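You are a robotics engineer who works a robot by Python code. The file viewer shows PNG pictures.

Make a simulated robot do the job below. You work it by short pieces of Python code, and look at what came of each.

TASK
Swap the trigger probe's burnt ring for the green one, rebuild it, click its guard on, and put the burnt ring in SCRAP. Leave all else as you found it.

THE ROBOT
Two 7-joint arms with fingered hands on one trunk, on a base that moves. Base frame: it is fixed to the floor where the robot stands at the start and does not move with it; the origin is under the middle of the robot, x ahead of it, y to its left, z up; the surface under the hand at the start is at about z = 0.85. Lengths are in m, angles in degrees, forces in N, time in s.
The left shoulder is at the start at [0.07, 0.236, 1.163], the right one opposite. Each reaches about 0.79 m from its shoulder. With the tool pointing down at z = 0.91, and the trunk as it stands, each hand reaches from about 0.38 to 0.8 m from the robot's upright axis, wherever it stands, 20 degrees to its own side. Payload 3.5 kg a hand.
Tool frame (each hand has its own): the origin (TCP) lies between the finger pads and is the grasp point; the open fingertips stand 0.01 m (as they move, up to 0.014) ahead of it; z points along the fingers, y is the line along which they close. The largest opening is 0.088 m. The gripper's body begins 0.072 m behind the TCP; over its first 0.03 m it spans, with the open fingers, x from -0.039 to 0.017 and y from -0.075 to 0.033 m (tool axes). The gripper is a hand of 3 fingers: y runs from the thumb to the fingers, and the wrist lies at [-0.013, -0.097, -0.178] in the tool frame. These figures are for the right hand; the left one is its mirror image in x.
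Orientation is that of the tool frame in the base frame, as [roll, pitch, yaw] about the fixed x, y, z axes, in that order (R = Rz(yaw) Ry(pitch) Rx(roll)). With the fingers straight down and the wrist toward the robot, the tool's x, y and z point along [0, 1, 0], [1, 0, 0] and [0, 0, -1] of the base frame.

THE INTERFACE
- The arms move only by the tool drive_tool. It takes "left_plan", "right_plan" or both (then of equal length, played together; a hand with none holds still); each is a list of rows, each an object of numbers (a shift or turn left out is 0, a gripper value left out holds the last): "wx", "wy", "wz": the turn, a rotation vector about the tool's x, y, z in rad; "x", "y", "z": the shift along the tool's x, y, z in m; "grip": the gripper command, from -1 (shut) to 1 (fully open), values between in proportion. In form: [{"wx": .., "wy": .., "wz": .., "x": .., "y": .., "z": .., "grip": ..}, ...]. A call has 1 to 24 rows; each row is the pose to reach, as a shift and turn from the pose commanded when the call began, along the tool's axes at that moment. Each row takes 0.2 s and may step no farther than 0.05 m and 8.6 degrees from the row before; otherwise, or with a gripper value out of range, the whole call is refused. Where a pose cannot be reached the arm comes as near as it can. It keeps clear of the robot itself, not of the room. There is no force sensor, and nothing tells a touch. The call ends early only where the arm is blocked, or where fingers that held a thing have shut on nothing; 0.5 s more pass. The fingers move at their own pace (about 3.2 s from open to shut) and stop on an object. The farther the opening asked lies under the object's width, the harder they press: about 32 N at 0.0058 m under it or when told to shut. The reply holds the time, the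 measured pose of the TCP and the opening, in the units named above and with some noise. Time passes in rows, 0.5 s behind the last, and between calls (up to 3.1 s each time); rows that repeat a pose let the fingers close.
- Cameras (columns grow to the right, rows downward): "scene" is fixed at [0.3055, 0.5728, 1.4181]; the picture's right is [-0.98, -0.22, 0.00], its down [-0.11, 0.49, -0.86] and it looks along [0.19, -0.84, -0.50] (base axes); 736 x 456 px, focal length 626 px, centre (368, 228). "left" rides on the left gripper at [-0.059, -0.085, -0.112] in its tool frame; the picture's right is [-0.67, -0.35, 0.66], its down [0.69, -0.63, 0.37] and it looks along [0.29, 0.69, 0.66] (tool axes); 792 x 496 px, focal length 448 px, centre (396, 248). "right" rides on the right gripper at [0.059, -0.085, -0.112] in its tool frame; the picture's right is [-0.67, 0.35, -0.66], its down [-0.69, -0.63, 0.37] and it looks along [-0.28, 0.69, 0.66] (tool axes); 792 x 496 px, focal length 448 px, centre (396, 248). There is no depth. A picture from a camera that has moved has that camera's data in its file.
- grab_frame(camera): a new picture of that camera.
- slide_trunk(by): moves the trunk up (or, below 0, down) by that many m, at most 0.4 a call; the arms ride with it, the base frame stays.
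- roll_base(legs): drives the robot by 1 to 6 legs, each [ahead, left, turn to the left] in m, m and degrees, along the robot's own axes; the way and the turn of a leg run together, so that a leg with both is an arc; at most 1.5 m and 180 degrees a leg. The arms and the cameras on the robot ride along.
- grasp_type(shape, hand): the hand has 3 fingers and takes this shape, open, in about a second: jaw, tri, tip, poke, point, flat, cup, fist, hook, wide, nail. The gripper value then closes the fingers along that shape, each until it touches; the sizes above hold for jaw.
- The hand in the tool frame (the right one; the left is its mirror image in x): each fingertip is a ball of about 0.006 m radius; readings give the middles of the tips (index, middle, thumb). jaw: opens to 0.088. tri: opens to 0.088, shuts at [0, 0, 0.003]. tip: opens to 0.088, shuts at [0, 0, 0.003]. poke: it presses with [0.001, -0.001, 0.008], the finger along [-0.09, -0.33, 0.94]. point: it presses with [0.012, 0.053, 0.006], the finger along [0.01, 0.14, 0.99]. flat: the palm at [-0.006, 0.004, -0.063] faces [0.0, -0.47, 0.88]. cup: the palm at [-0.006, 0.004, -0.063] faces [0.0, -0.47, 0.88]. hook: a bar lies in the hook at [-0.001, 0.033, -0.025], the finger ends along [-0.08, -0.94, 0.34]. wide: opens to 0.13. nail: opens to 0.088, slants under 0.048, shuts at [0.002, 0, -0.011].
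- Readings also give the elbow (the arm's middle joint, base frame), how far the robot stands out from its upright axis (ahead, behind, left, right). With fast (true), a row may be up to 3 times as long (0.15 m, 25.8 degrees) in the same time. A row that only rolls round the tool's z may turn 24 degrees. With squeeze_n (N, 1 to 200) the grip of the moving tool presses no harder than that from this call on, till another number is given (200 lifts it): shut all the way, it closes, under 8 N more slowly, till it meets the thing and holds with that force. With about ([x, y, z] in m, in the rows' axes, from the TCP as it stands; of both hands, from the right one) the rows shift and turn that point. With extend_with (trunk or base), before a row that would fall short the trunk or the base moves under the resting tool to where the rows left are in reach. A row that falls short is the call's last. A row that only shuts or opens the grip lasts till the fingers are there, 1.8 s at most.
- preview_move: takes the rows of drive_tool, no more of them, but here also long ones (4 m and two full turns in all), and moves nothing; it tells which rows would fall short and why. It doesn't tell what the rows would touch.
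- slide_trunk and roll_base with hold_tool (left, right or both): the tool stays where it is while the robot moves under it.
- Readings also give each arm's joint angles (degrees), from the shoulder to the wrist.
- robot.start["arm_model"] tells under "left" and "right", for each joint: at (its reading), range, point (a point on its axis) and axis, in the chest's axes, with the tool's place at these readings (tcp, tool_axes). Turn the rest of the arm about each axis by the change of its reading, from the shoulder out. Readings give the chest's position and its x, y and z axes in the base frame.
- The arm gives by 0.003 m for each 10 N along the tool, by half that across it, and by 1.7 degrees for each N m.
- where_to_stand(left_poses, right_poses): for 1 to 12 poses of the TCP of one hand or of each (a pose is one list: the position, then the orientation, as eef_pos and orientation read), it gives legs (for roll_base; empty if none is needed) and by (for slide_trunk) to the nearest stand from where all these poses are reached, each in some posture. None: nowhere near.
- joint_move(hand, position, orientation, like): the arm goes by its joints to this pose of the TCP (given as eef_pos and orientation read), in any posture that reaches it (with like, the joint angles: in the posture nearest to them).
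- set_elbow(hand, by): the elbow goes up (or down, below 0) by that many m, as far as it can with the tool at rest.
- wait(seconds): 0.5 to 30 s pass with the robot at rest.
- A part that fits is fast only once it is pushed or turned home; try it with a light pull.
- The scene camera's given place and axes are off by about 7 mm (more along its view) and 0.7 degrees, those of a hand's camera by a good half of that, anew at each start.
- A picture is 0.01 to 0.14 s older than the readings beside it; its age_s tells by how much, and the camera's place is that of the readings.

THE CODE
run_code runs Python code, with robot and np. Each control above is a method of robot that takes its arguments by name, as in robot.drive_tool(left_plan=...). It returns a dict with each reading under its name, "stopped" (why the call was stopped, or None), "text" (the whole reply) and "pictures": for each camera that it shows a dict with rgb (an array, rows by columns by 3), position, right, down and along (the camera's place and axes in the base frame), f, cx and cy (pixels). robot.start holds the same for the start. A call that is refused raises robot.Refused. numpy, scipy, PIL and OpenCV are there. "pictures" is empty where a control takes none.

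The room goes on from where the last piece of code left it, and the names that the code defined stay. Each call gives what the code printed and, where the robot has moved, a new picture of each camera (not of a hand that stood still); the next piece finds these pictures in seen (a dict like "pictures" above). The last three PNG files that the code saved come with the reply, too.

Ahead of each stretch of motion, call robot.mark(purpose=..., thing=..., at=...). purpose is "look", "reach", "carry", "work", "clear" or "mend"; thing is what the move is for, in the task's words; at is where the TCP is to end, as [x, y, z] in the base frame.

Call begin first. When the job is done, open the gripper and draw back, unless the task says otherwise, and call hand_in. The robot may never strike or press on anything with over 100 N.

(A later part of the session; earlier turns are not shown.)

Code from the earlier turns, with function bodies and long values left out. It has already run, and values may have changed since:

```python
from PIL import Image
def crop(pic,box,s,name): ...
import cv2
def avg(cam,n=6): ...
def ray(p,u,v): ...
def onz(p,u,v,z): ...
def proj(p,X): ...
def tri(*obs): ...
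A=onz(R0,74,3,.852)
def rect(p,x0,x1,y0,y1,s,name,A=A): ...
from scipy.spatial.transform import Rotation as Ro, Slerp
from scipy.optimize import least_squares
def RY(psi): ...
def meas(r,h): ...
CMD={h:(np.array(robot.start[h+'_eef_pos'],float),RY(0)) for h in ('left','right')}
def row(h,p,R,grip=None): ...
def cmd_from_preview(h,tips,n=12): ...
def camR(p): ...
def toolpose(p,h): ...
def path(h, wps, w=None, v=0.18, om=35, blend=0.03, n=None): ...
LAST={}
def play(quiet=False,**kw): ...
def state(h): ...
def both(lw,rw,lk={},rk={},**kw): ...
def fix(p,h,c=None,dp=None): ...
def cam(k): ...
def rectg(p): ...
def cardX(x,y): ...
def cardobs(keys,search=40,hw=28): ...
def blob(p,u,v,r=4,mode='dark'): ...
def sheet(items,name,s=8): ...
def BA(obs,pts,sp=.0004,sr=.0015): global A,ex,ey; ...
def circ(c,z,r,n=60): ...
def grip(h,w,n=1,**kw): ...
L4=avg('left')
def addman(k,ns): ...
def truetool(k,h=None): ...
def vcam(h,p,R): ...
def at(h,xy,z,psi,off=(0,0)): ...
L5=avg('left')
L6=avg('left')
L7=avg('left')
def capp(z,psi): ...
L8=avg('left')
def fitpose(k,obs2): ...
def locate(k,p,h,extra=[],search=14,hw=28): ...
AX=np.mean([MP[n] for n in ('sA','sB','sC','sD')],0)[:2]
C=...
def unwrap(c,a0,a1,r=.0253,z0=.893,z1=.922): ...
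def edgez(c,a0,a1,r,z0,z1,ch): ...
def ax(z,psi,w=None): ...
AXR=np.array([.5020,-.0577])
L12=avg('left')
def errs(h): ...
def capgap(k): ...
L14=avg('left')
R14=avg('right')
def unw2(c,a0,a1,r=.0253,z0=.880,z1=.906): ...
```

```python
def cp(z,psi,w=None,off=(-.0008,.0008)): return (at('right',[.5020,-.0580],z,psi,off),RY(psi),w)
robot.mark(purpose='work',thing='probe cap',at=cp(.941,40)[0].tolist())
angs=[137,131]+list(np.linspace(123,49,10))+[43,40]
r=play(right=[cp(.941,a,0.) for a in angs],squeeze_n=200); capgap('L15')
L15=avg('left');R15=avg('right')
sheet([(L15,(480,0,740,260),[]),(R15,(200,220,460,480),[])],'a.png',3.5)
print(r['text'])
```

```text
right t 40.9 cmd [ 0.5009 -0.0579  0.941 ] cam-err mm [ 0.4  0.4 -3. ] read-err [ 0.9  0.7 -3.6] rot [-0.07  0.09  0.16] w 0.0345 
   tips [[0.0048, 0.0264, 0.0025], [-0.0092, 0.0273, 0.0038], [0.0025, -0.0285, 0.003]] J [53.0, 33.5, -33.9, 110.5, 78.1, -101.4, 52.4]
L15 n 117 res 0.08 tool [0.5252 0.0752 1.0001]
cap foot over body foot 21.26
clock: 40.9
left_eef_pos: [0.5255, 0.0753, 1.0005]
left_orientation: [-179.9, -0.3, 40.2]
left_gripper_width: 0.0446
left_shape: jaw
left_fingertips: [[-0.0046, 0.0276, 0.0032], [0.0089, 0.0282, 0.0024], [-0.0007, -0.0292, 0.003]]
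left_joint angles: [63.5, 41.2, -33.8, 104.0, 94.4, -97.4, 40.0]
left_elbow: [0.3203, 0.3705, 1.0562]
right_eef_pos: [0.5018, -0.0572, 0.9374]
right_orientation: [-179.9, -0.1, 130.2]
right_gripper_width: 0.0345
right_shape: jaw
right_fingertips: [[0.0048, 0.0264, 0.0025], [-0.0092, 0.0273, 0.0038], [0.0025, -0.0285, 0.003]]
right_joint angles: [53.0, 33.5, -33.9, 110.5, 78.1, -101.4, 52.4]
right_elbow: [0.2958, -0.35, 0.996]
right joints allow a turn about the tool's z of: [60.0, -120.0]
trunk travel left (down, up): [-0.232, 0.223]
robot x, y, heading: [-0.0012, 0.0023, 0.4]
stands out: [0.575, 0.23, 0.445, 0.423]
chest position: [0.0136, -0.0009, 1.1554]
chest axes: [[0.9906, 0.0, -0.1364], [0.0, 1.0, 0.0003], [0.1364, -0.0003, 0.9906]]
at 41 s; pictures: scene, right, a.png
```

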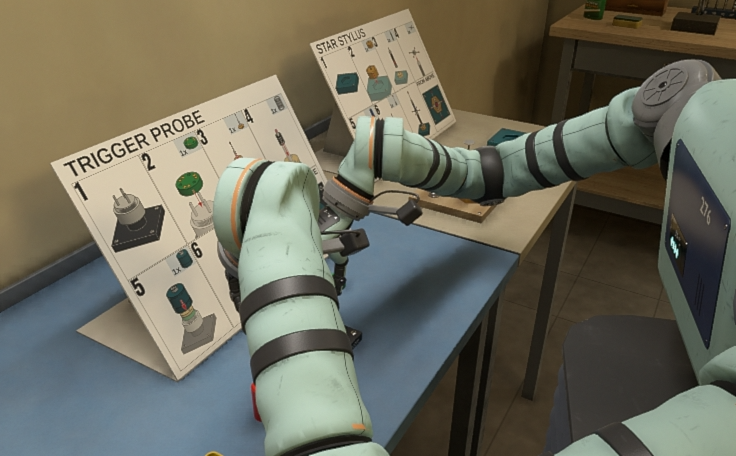

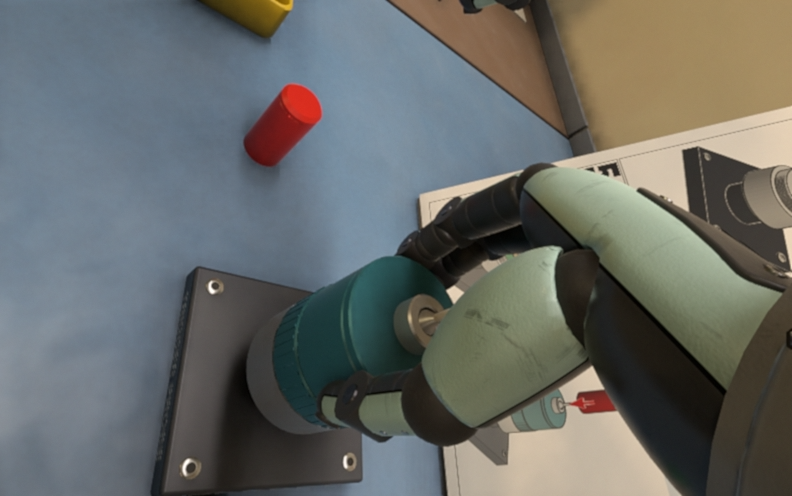

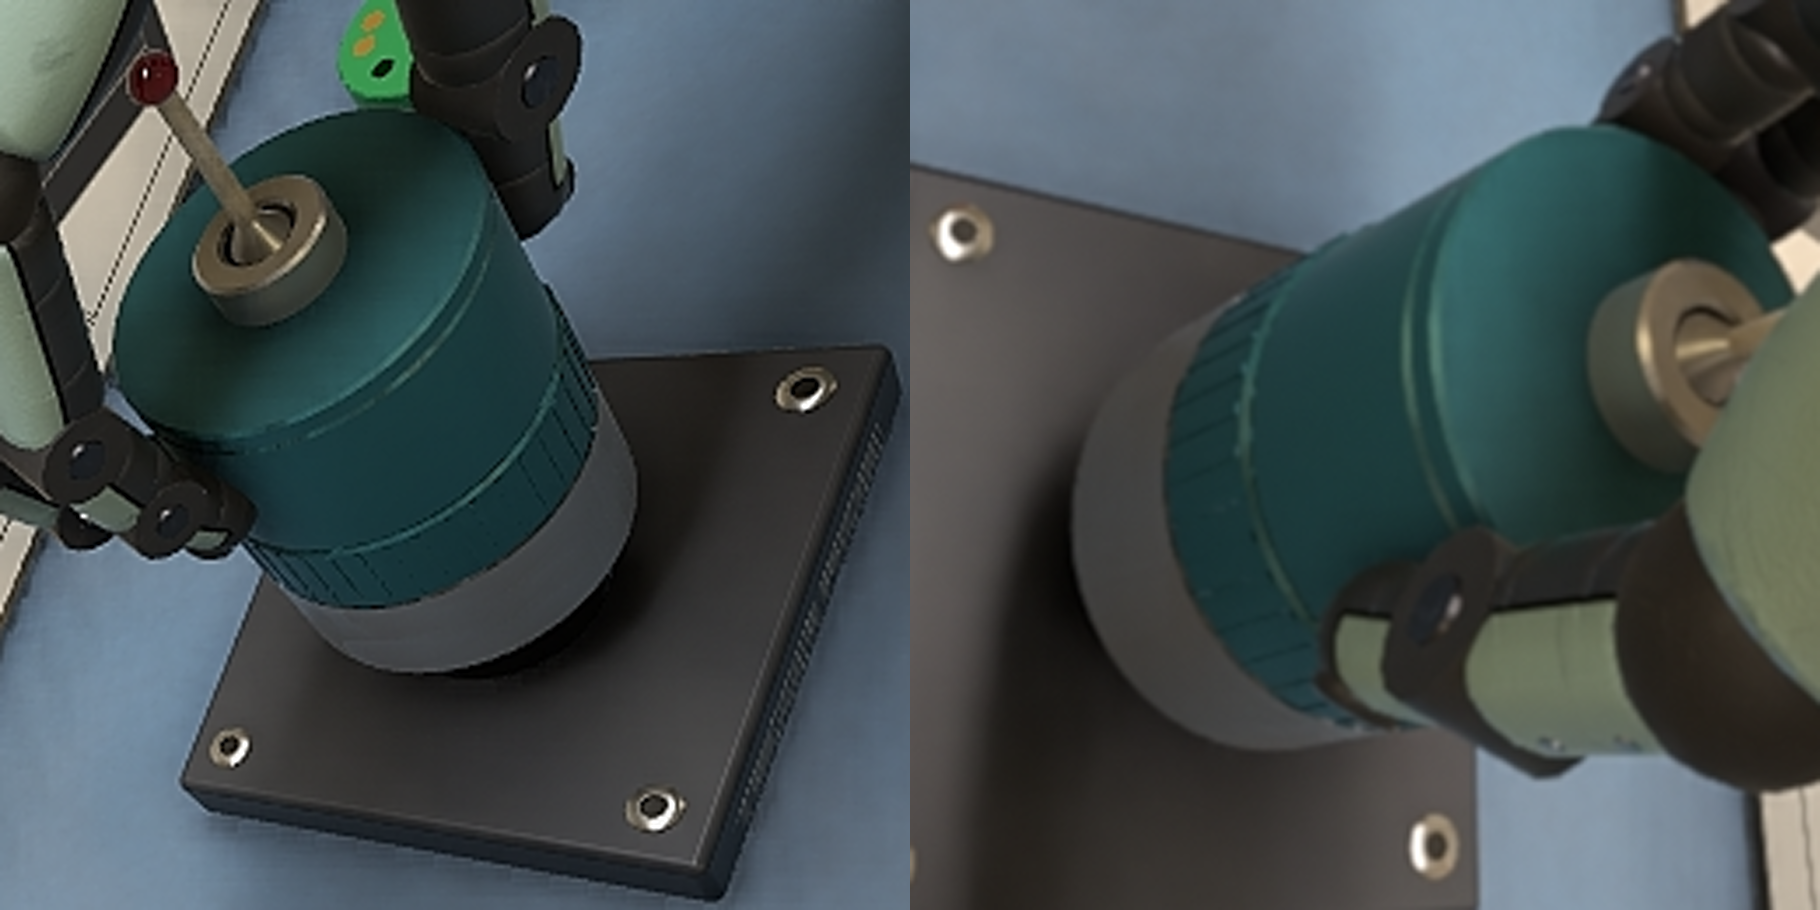

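```python
CX=np.array([.5015,-.0574])
def cz(z,w=None): return (np.array([*CX,z]),RY(40),w)
robot.mark(purpose='work',thing='probe cap',at=[*CX,.956])
r=play(right=[cz(z) for z in (.945,.949,.953,.956)]); capgap('L16')
L16=avg('left');R16=avg('right')
sheet([(L16,(480,0,740,260),[]),(R16,(200,220,460,480),[])],'a.png',3.5)
```

```text
right t 42.1 cmd [ 0.5015 -0.0574  0.956 ] cam-err mm [-1.  2.  4.] read-err [-1.2  2.   4.5] rot [-0.02  0.    0.33] w 0.0285 
   tips [[0.004, 0.0206, 0.0031], [-0.0079, 0.0247, 0.0021], [0.0046, -0.0213, 0.0018]] J [55.9, 34.5, -33.6, 111.0, 81.6, -103.5, 54.8]
L16 n 122 res 0.09 tool [0.5246 0.0762 1.0004]
cap foot over body foot 21.24
at 42 s; pictures: scene, right, a.png
```

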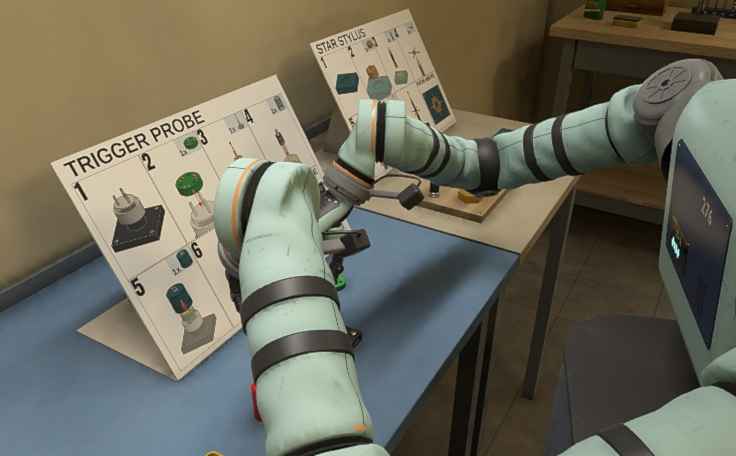

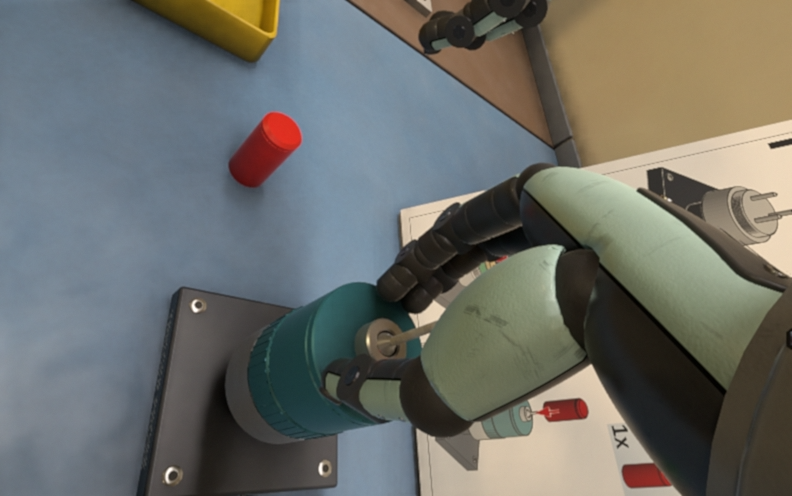

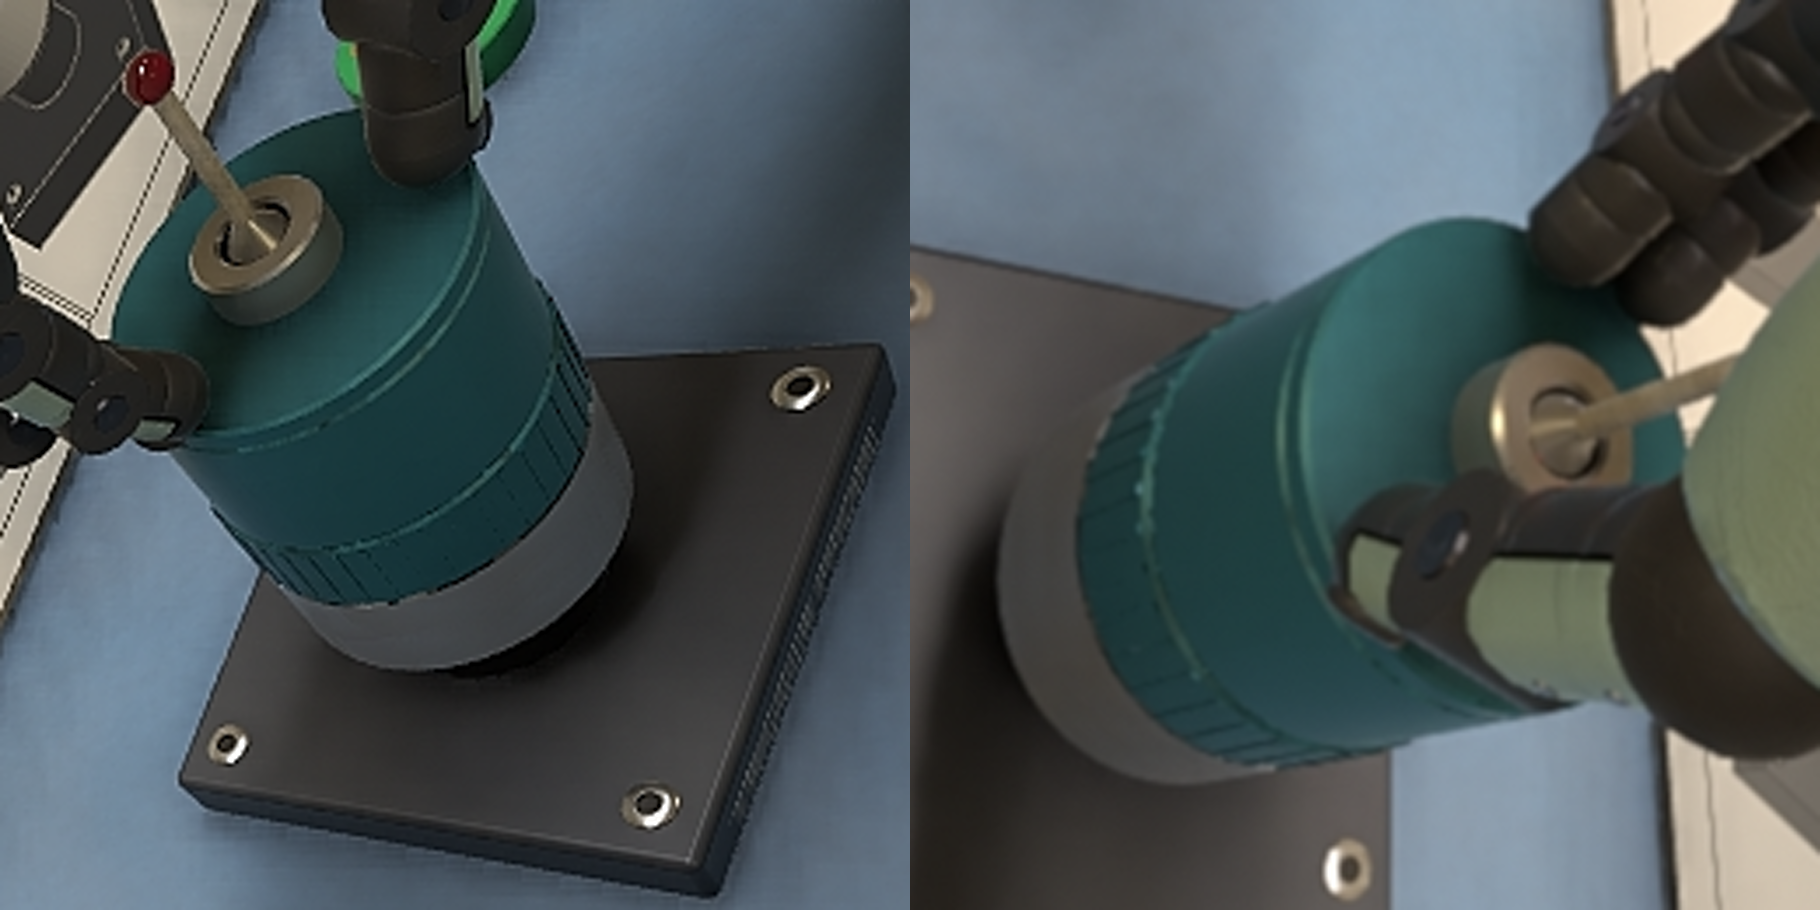

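```python
S2=avg('scene',12)
crop(S2,(305,5,460,150),9,'a.png')
crop(R14,(560,85,670,175),10,'b.png')
c=cam('L4'); rect(c,0.0,.115,0.0,.14,9000,'c.png',A=A)
```

```text
at 42 s; pictures: a.png, b.png, c.png
```

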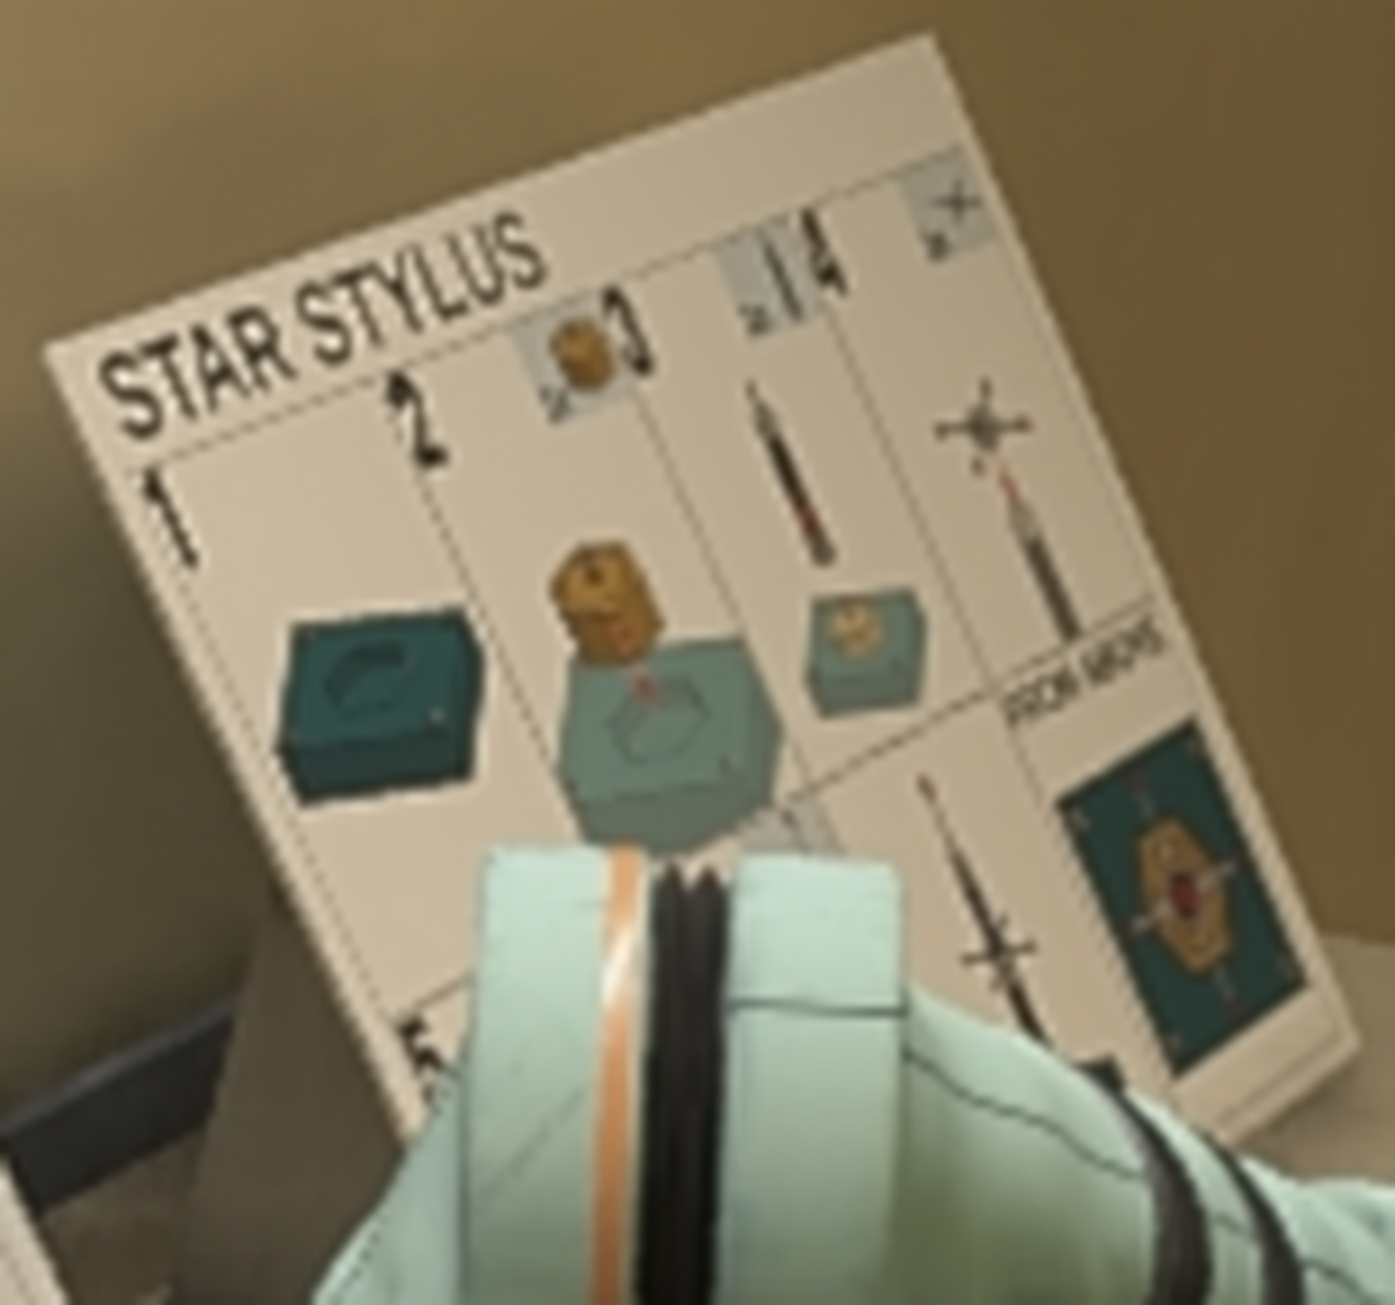

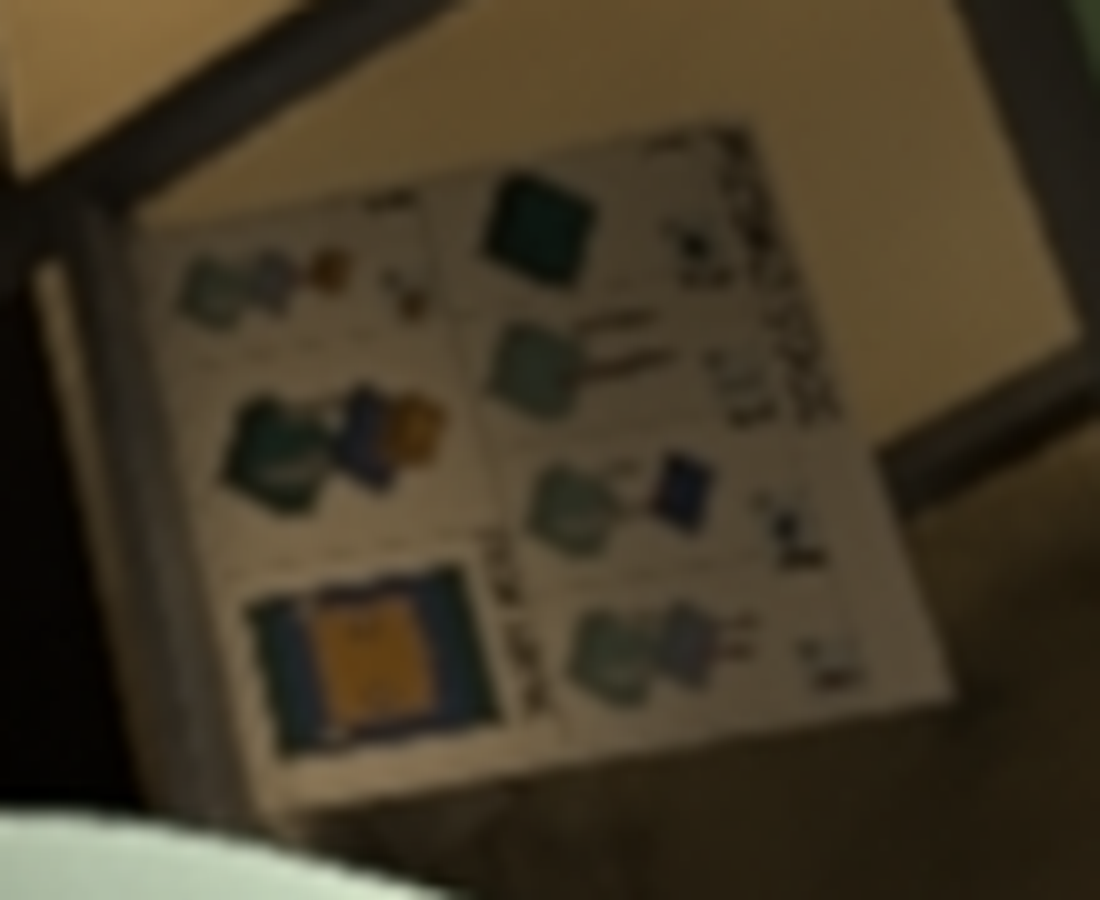

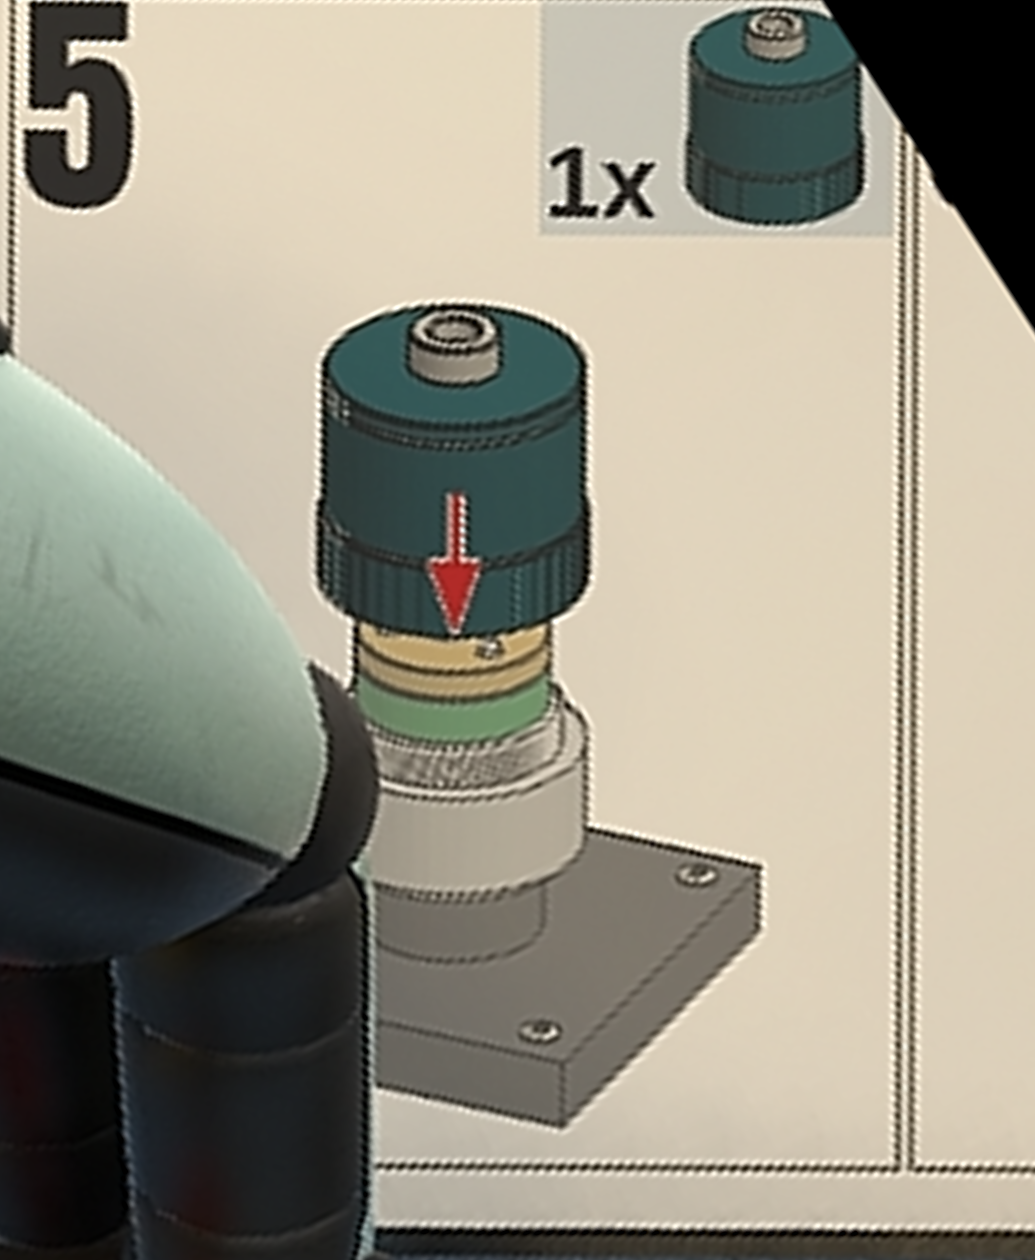

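```python
from scipy.ndimage import map_coordinates,gaussian_filter1d
def edgepts(p,pts,nrm,fun,half=3.,sign=0):
    g=fun(p['rgb'].astype(float)); s=np.arange(-half,half,.05); out=[]
    for q,n in zip(pts,nrm):
        uv=q[None]+s[:,None]*n[None]-.5
        d=gaussian_filter1d(map_coordinates(g,[uv[:,1],uv[:,0]],order=1),12,order=1,mode='nearest')
        d=np.abs(d) if sign==0 else d*sign
        out.append(q+s[np.argmax(d)]*n)
    return np.array(out)
def ball(p,u=523.5,v=22.5,r=6.8):
    for _ in range(3):
        t=np.radians(np.r_[np.arange(100,380,10)]);n=np.c_[np.cos(t),np.sin(t)]
        E=edgepts(p,np.array([u,v])+r*n,n,lambda a:a[...,1],2.5,1)
        u,v,r=least_squares(lambda x:np.hypot(*(E-x[:2]).T)-x[2],[u,v,r],loss='soft_l1',f_scale=.2).x
    return np.array([u,v])
seq=[(0,L5),(0,L6),(0,L7),(30,L8),(95,L12),(143,C['L13']),(135,L15),(135,L16)]
out=[];b0=ball(L5)
def gr(p): 
    g=np.log(p['rgb'][...,0].astype(np.float32)+10)-np.log(p['rgb'][...,1].astype(np.float32)+10); return cv2.GaussianBlur(g,(0,0),.8)
for a,p in seq:
    b=ball(p)-b0
    M=np.float32([[1,0,4],[0,1,4]]); _,M=cv2.findTransformECC(gr(L5)[46:98,530:584].copy(),gr(p)[42:102,526:588].copy(),M,cv2.MOTION_TRANSLATION)
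    d=M[:,2]-4-b; up=(proj(cam('L5'),[*AX,.956])-proj(cam('L5'),[*AX,.955]))
    print(a,b,d,'rise mm %.2f'%(d@up/(up@up)))
    out.append(cv2.warpAffine(p['rgb'],np.float32([[7,0,-7*(500+b[0])],[0,7,-7*(5+b[1])]]),(1000,1350),flags=cv2.INTER_CUBIC))
Image.fromarray(np.hstack([out[0],out[-2]])).save('a.png')
Image.fromarray(np.vstack([unwrap(C[k],45,185) for k in ('L5','L9','L13','L14_0','L14_1','L15')])).save('b.png')
```

```text
0 [0. 0.] [0.0037 0.0298] rise mm -0.02
0 [ 0.1375 -0.2157] [ 0.0249 -0.1809] rise mm 0.08
0 [ 1.7658 -0.721 ] [-0.1184 -0.0656] rise mm 0.07
30 [0.263  0.6153] [-0.2338 -0.5237] rise mm 0.35
95 [-0.312   0.0821] [-0.1539 -0.5659] rise mm 0.34
143 [0.7191 0.5184] [-0.5442 -0.5997] rise mm 0.49
135 [ 0.6328 -0.1262] [-0.3123 -0.6516] rise mm 0.44
135 [-0.242  -0.3913] [-0.5387 -0.6081] rise mm 0.49
at 42 s; pictures: a.png, b.png
```

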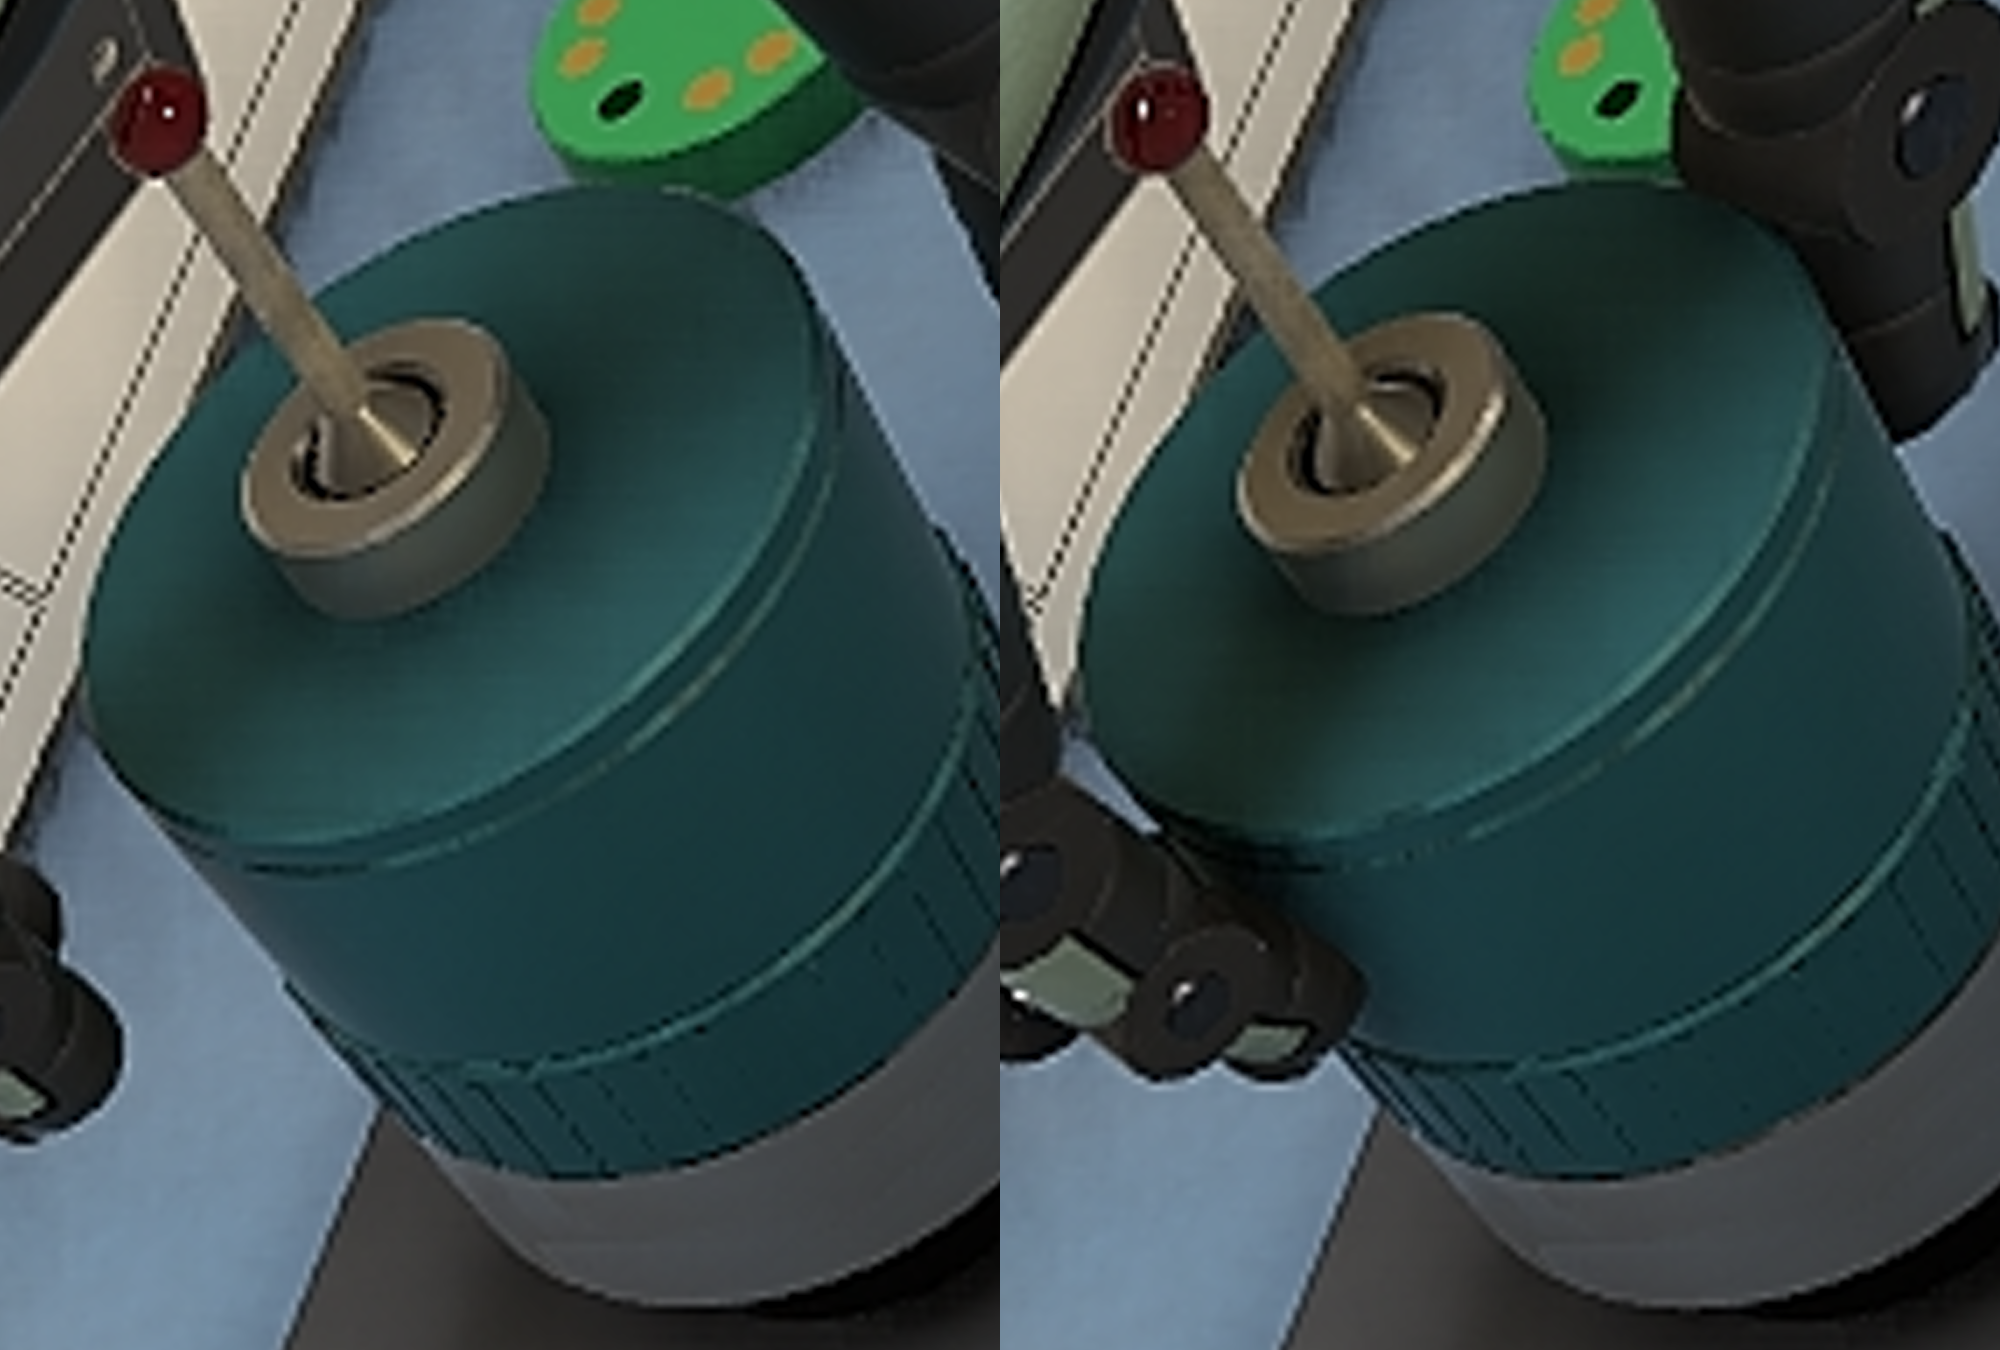

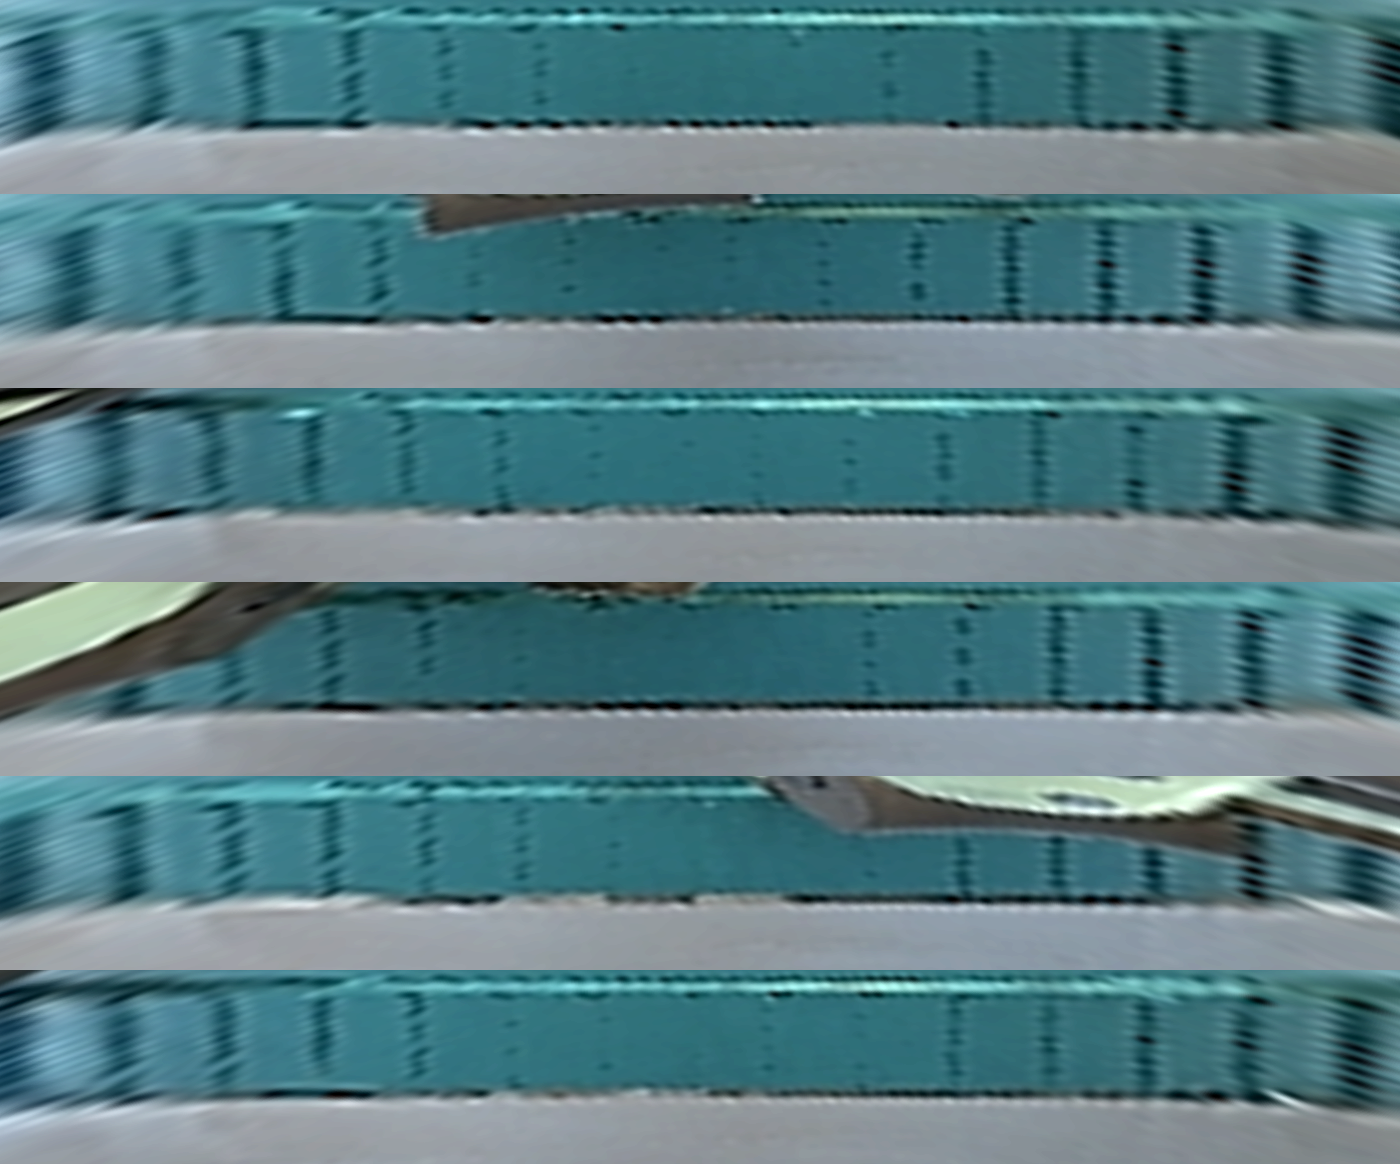

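```python
def knurlz(c,a0=75,a1=115):
    a=np.radians(np.arange(a0,a1,.1));z=np.arange(.9165,.928,.00002)
    X=np.stack(np.broadcast_arrays(AX[0]+.0253*np.cos(a)[None],AX[1]+.0253*np.sin(a)[None],z[:,None]),-1); uv=proj(c,X)-.5
    p=map_coordinates(c['rgb'][...,1].astype(float),[uv[...,1],uv[...,0]],order=1).mean(1)
    return z[np.argmax(gaussian_filter1d(p,15)-gaussian_filter1d(p,80))]*1e3-edgez(c,a0,a1,.0253,.876,.888,2)
K0=knurlz(C['L5']); print([round(knurlz(C[k])-K0,2) for k in ('L6','L7','L8','L13','L14_1','L15','L16')])
def rise(k):
    c=C[k]=locate(k,avg('left'),'left'); print('rise %.2f'%(knurlz(c)-K0)); return c
AXR=np.array([.5020,-.0578])
def sweep(z,a,b,w=None):
    n=int(np.ceil(abs(b-a)/22))+1; wt=np.ones(n); wt[0]=wt[-1]=.5
    return [ax(z,a+(b-a)*s,w) for s in np.cumsum(wt)/wt.sum()]
robot.mark(purpose='mend',thing='probe cap',at=[*AXR,.937])
r=play(right=[cz(.960,.062),cz(.960,.064),ax(.957,35,.064),ax(.951,27,.064),ax(.945,19,.064),ax(.940,11,.064),ax(.937,3,.064),ax(.937,-5,.064),ax(.937,-5,0.)],squeeze_n=16)
robot.mark(purpose='work',thing='probe cap',at=[*AXR,.941])
r=play(right=[ax(.941,0)]+sweep(.941,0,140)); TURN=135+145
c=rise('L17');R17=avg('right')
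sheet([(c,(480,0,740,260),[]),(R17,(200,220,460,480),[])],'a.png',3.5)
```

```text
[np.float64(-0.12), np.float64(-0.04), np.float64(-0.06), np.float64(0.36), np.float64(0.58), np.float64(0.32), np.float64(0.28)]
right t 46.0 cmd [ 0.502  -0.0578  0.937 ] cam-err mm [-0.2  1.   0.5] read-err [0.6 0.6 0.4] rot [ 0.14  0.12 -0.05] w 0.0425 
   tips [[0.0055, 0.0267, 0.002], [-0.0084, 0.0272, 0.0025], [0.001, -0.029, 0.0035]] J [57.4, 26.0, -41.5, 111.3, 73.8, -136.2, 116.5]
right t 48.2 cmd [ 0.502  -0.0578  0.941 ] cam-err mm [-2.1 -1.3 -2.4] read-err [-0.2 -1.8 -2.8] rot [ 0.22  0.38 -0.19] w 0.0405 
   tips [[0.005, 0.0266, 0.0033], [-0.0087, 0.0264, 0.0032], [0.0018, -0.0302, 0.0025]] J [72.6, 25.5, -40.0, 64.9, 146.6, -134.7, -37.7]
L17 n 125 res 0.08 tool [0.5249 0.0746 1.0001]
rise 0.58
at 48 s; pictures: scene, right, a.png
```

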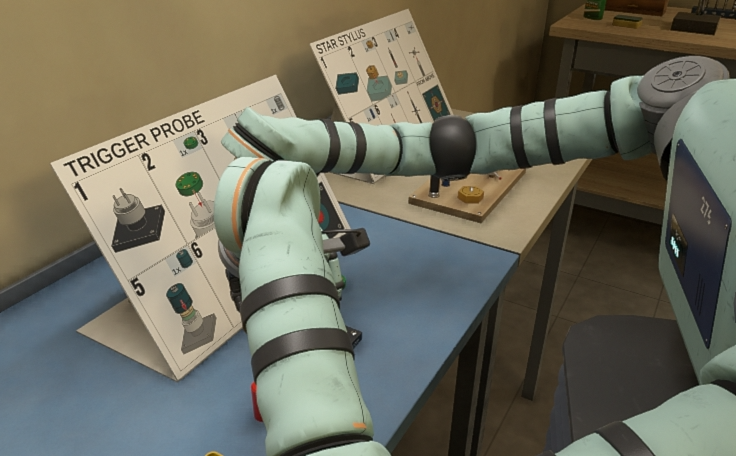

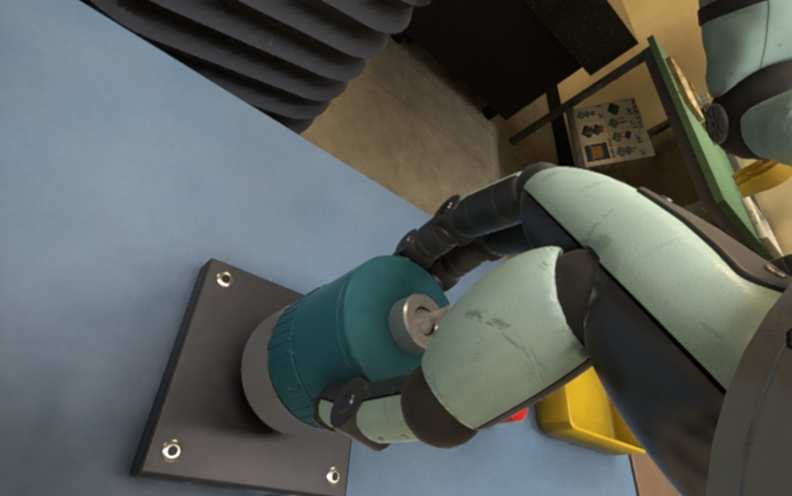

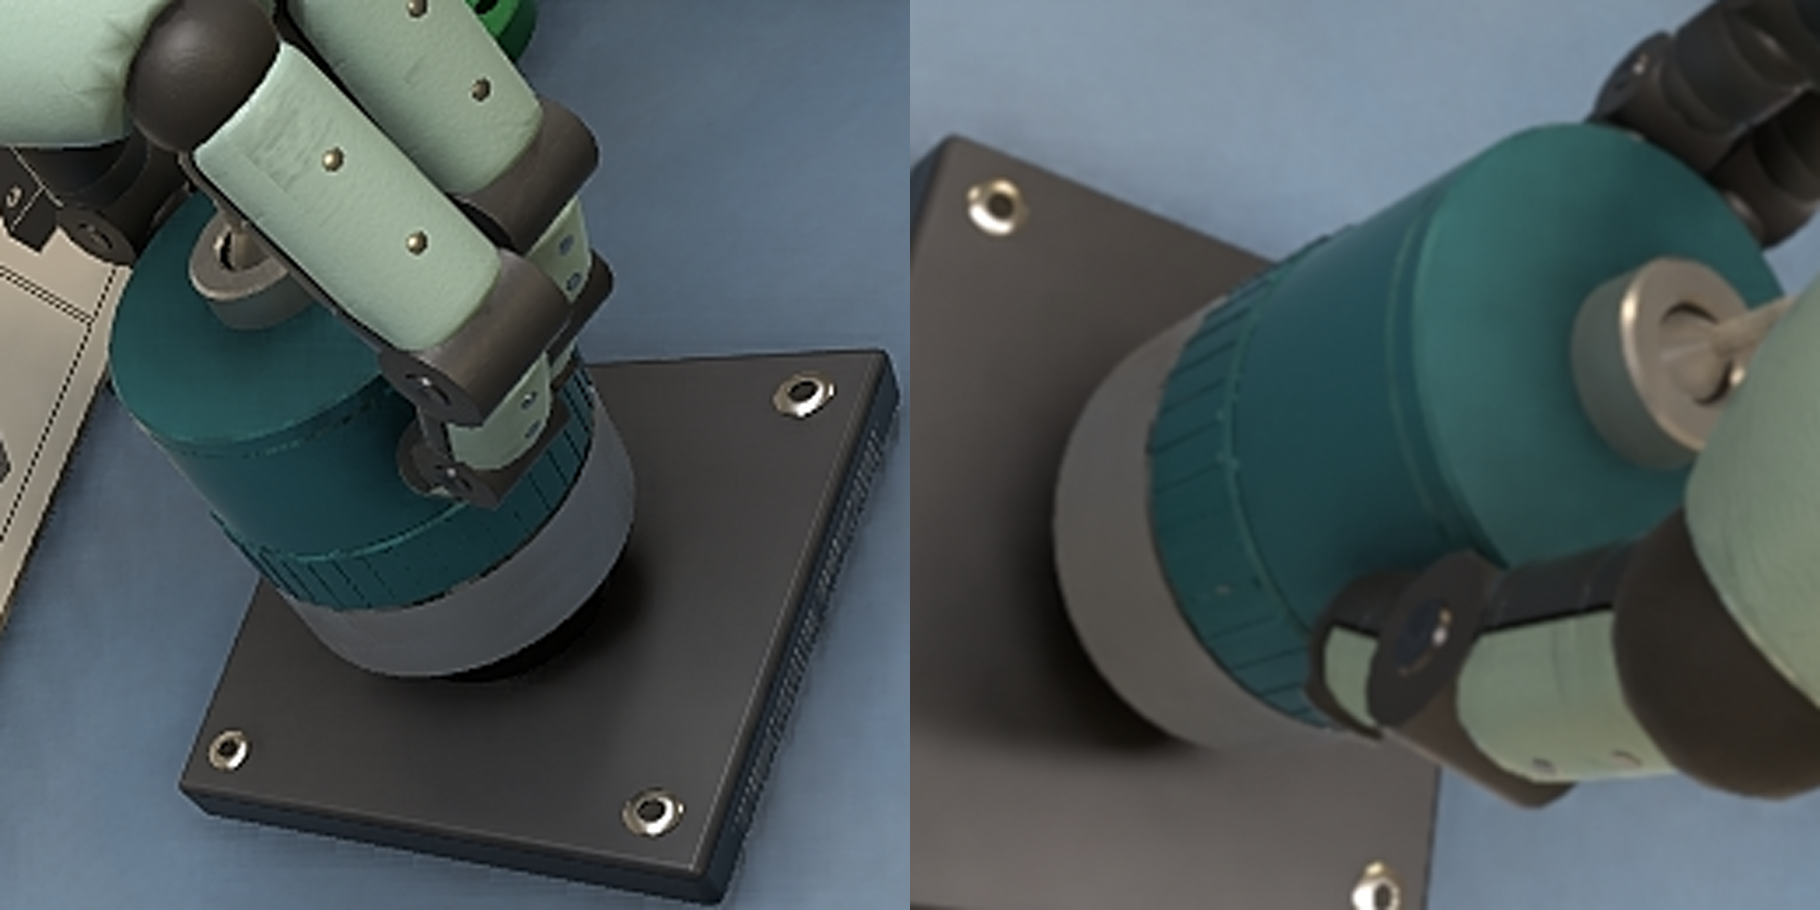

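```python
def stroke_off(zg):
    z0=CMD['right'][0][2]
    play(right=[ax(z0-.002,140),ax(z0-.002,140,.062),ax(zg,135,.062)]+sweep(zg,135,-5,.062)+[ax(zg,-5,0.),ax(zg+.004,0,0.)]+sweep(zg+.004,0,140,0.),squeeze_n=16)
last=.58
for i in range(3):
    zg=.9365+last*1e-3
    robot.mark(purpose='work',thing='probe cap',at=[*AXR,zg+.004])
    stroke_off(zg); TURN+=145
    c=rise('L18_%d'%i); e,w=errs('right'); now=knurlz(c)-K0; print(TURN,e)
    jump=now-last; last=now
    if e[2]>-1.2 or jump>.9 or jump<0 or LAST['r']['stopped']: break
R18=avg('right')
sheet([(c,(480,0,740,260),[]),(R18,(200,220,460,480),[])],'a.png',3.5)
```

```text
right t 54.9 cmd [ 0.502  -0.0578  0.9411] cam-err mm [-1.8 -0.9 -2.3] read-err [ 0.1 -1.5 -2.7] rot [0.31 0.04 0.13] w 0.0411 
   tips [[0.0065, 0.0259, 0.0033], [-0.0087, 0.0264, 0.0032], [0.0021, -0.0307, 0.0031]] J [72.8, 25.7, -40.6, 64.9, 146.5, -134.0, -38.6]
L18_0 n 124 res 0.09 tool [0.5247 0.0744 1.0002]
rise 1.04
425 [-0.8488 -1.2141 -2.5011]
right t 61.7 cmd [ 0.502  -0.0578  0.9415] cam-err mm [-1.8 -0.7 -2.7] read-err [-0.8 -1.9 -3.5] rot [0.46 0.11 0.03] w 0.0417 
   tips [[0.0044, 0.0271, 0.0037], [-0.0091, 0.0257, 0.0038], [0.0021, -0.0307, 0.0031]] J [73.0, 25.9, -41.2, 64.8, 146.5, -133.1, -39.3]
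L18_1 n 125 res 0.09 tool [0.5247 0.0744 1.0003]
rise 1.44
570 [-1.2751 -1.2908 -3.1105]
right t 68.5 cmd [ 0.502  -0.0578  0.9419] cam-err mm [-1.  -1.1 -2.2] read-err [-0.9 -2.3 -2.1] rot [ 0.3   0.01 -0.29] w 0.041 
   tips [[0.0055, 0.027, 0.0042], [-0.0094, 0.0268, 0.0033], [0.002, -0.0286, 0.0037]] J [73.5, 26.6, -42.3, 65.1, 146.8, -132.1, -39.7]
L18_2 n 125 res 0.09 tool [0.5245 0.0743 1.0003]
rise 1.82
715 [-0.9516 -1.6758 -2.1781]
at 68 s; pictures: scene, a.png
```

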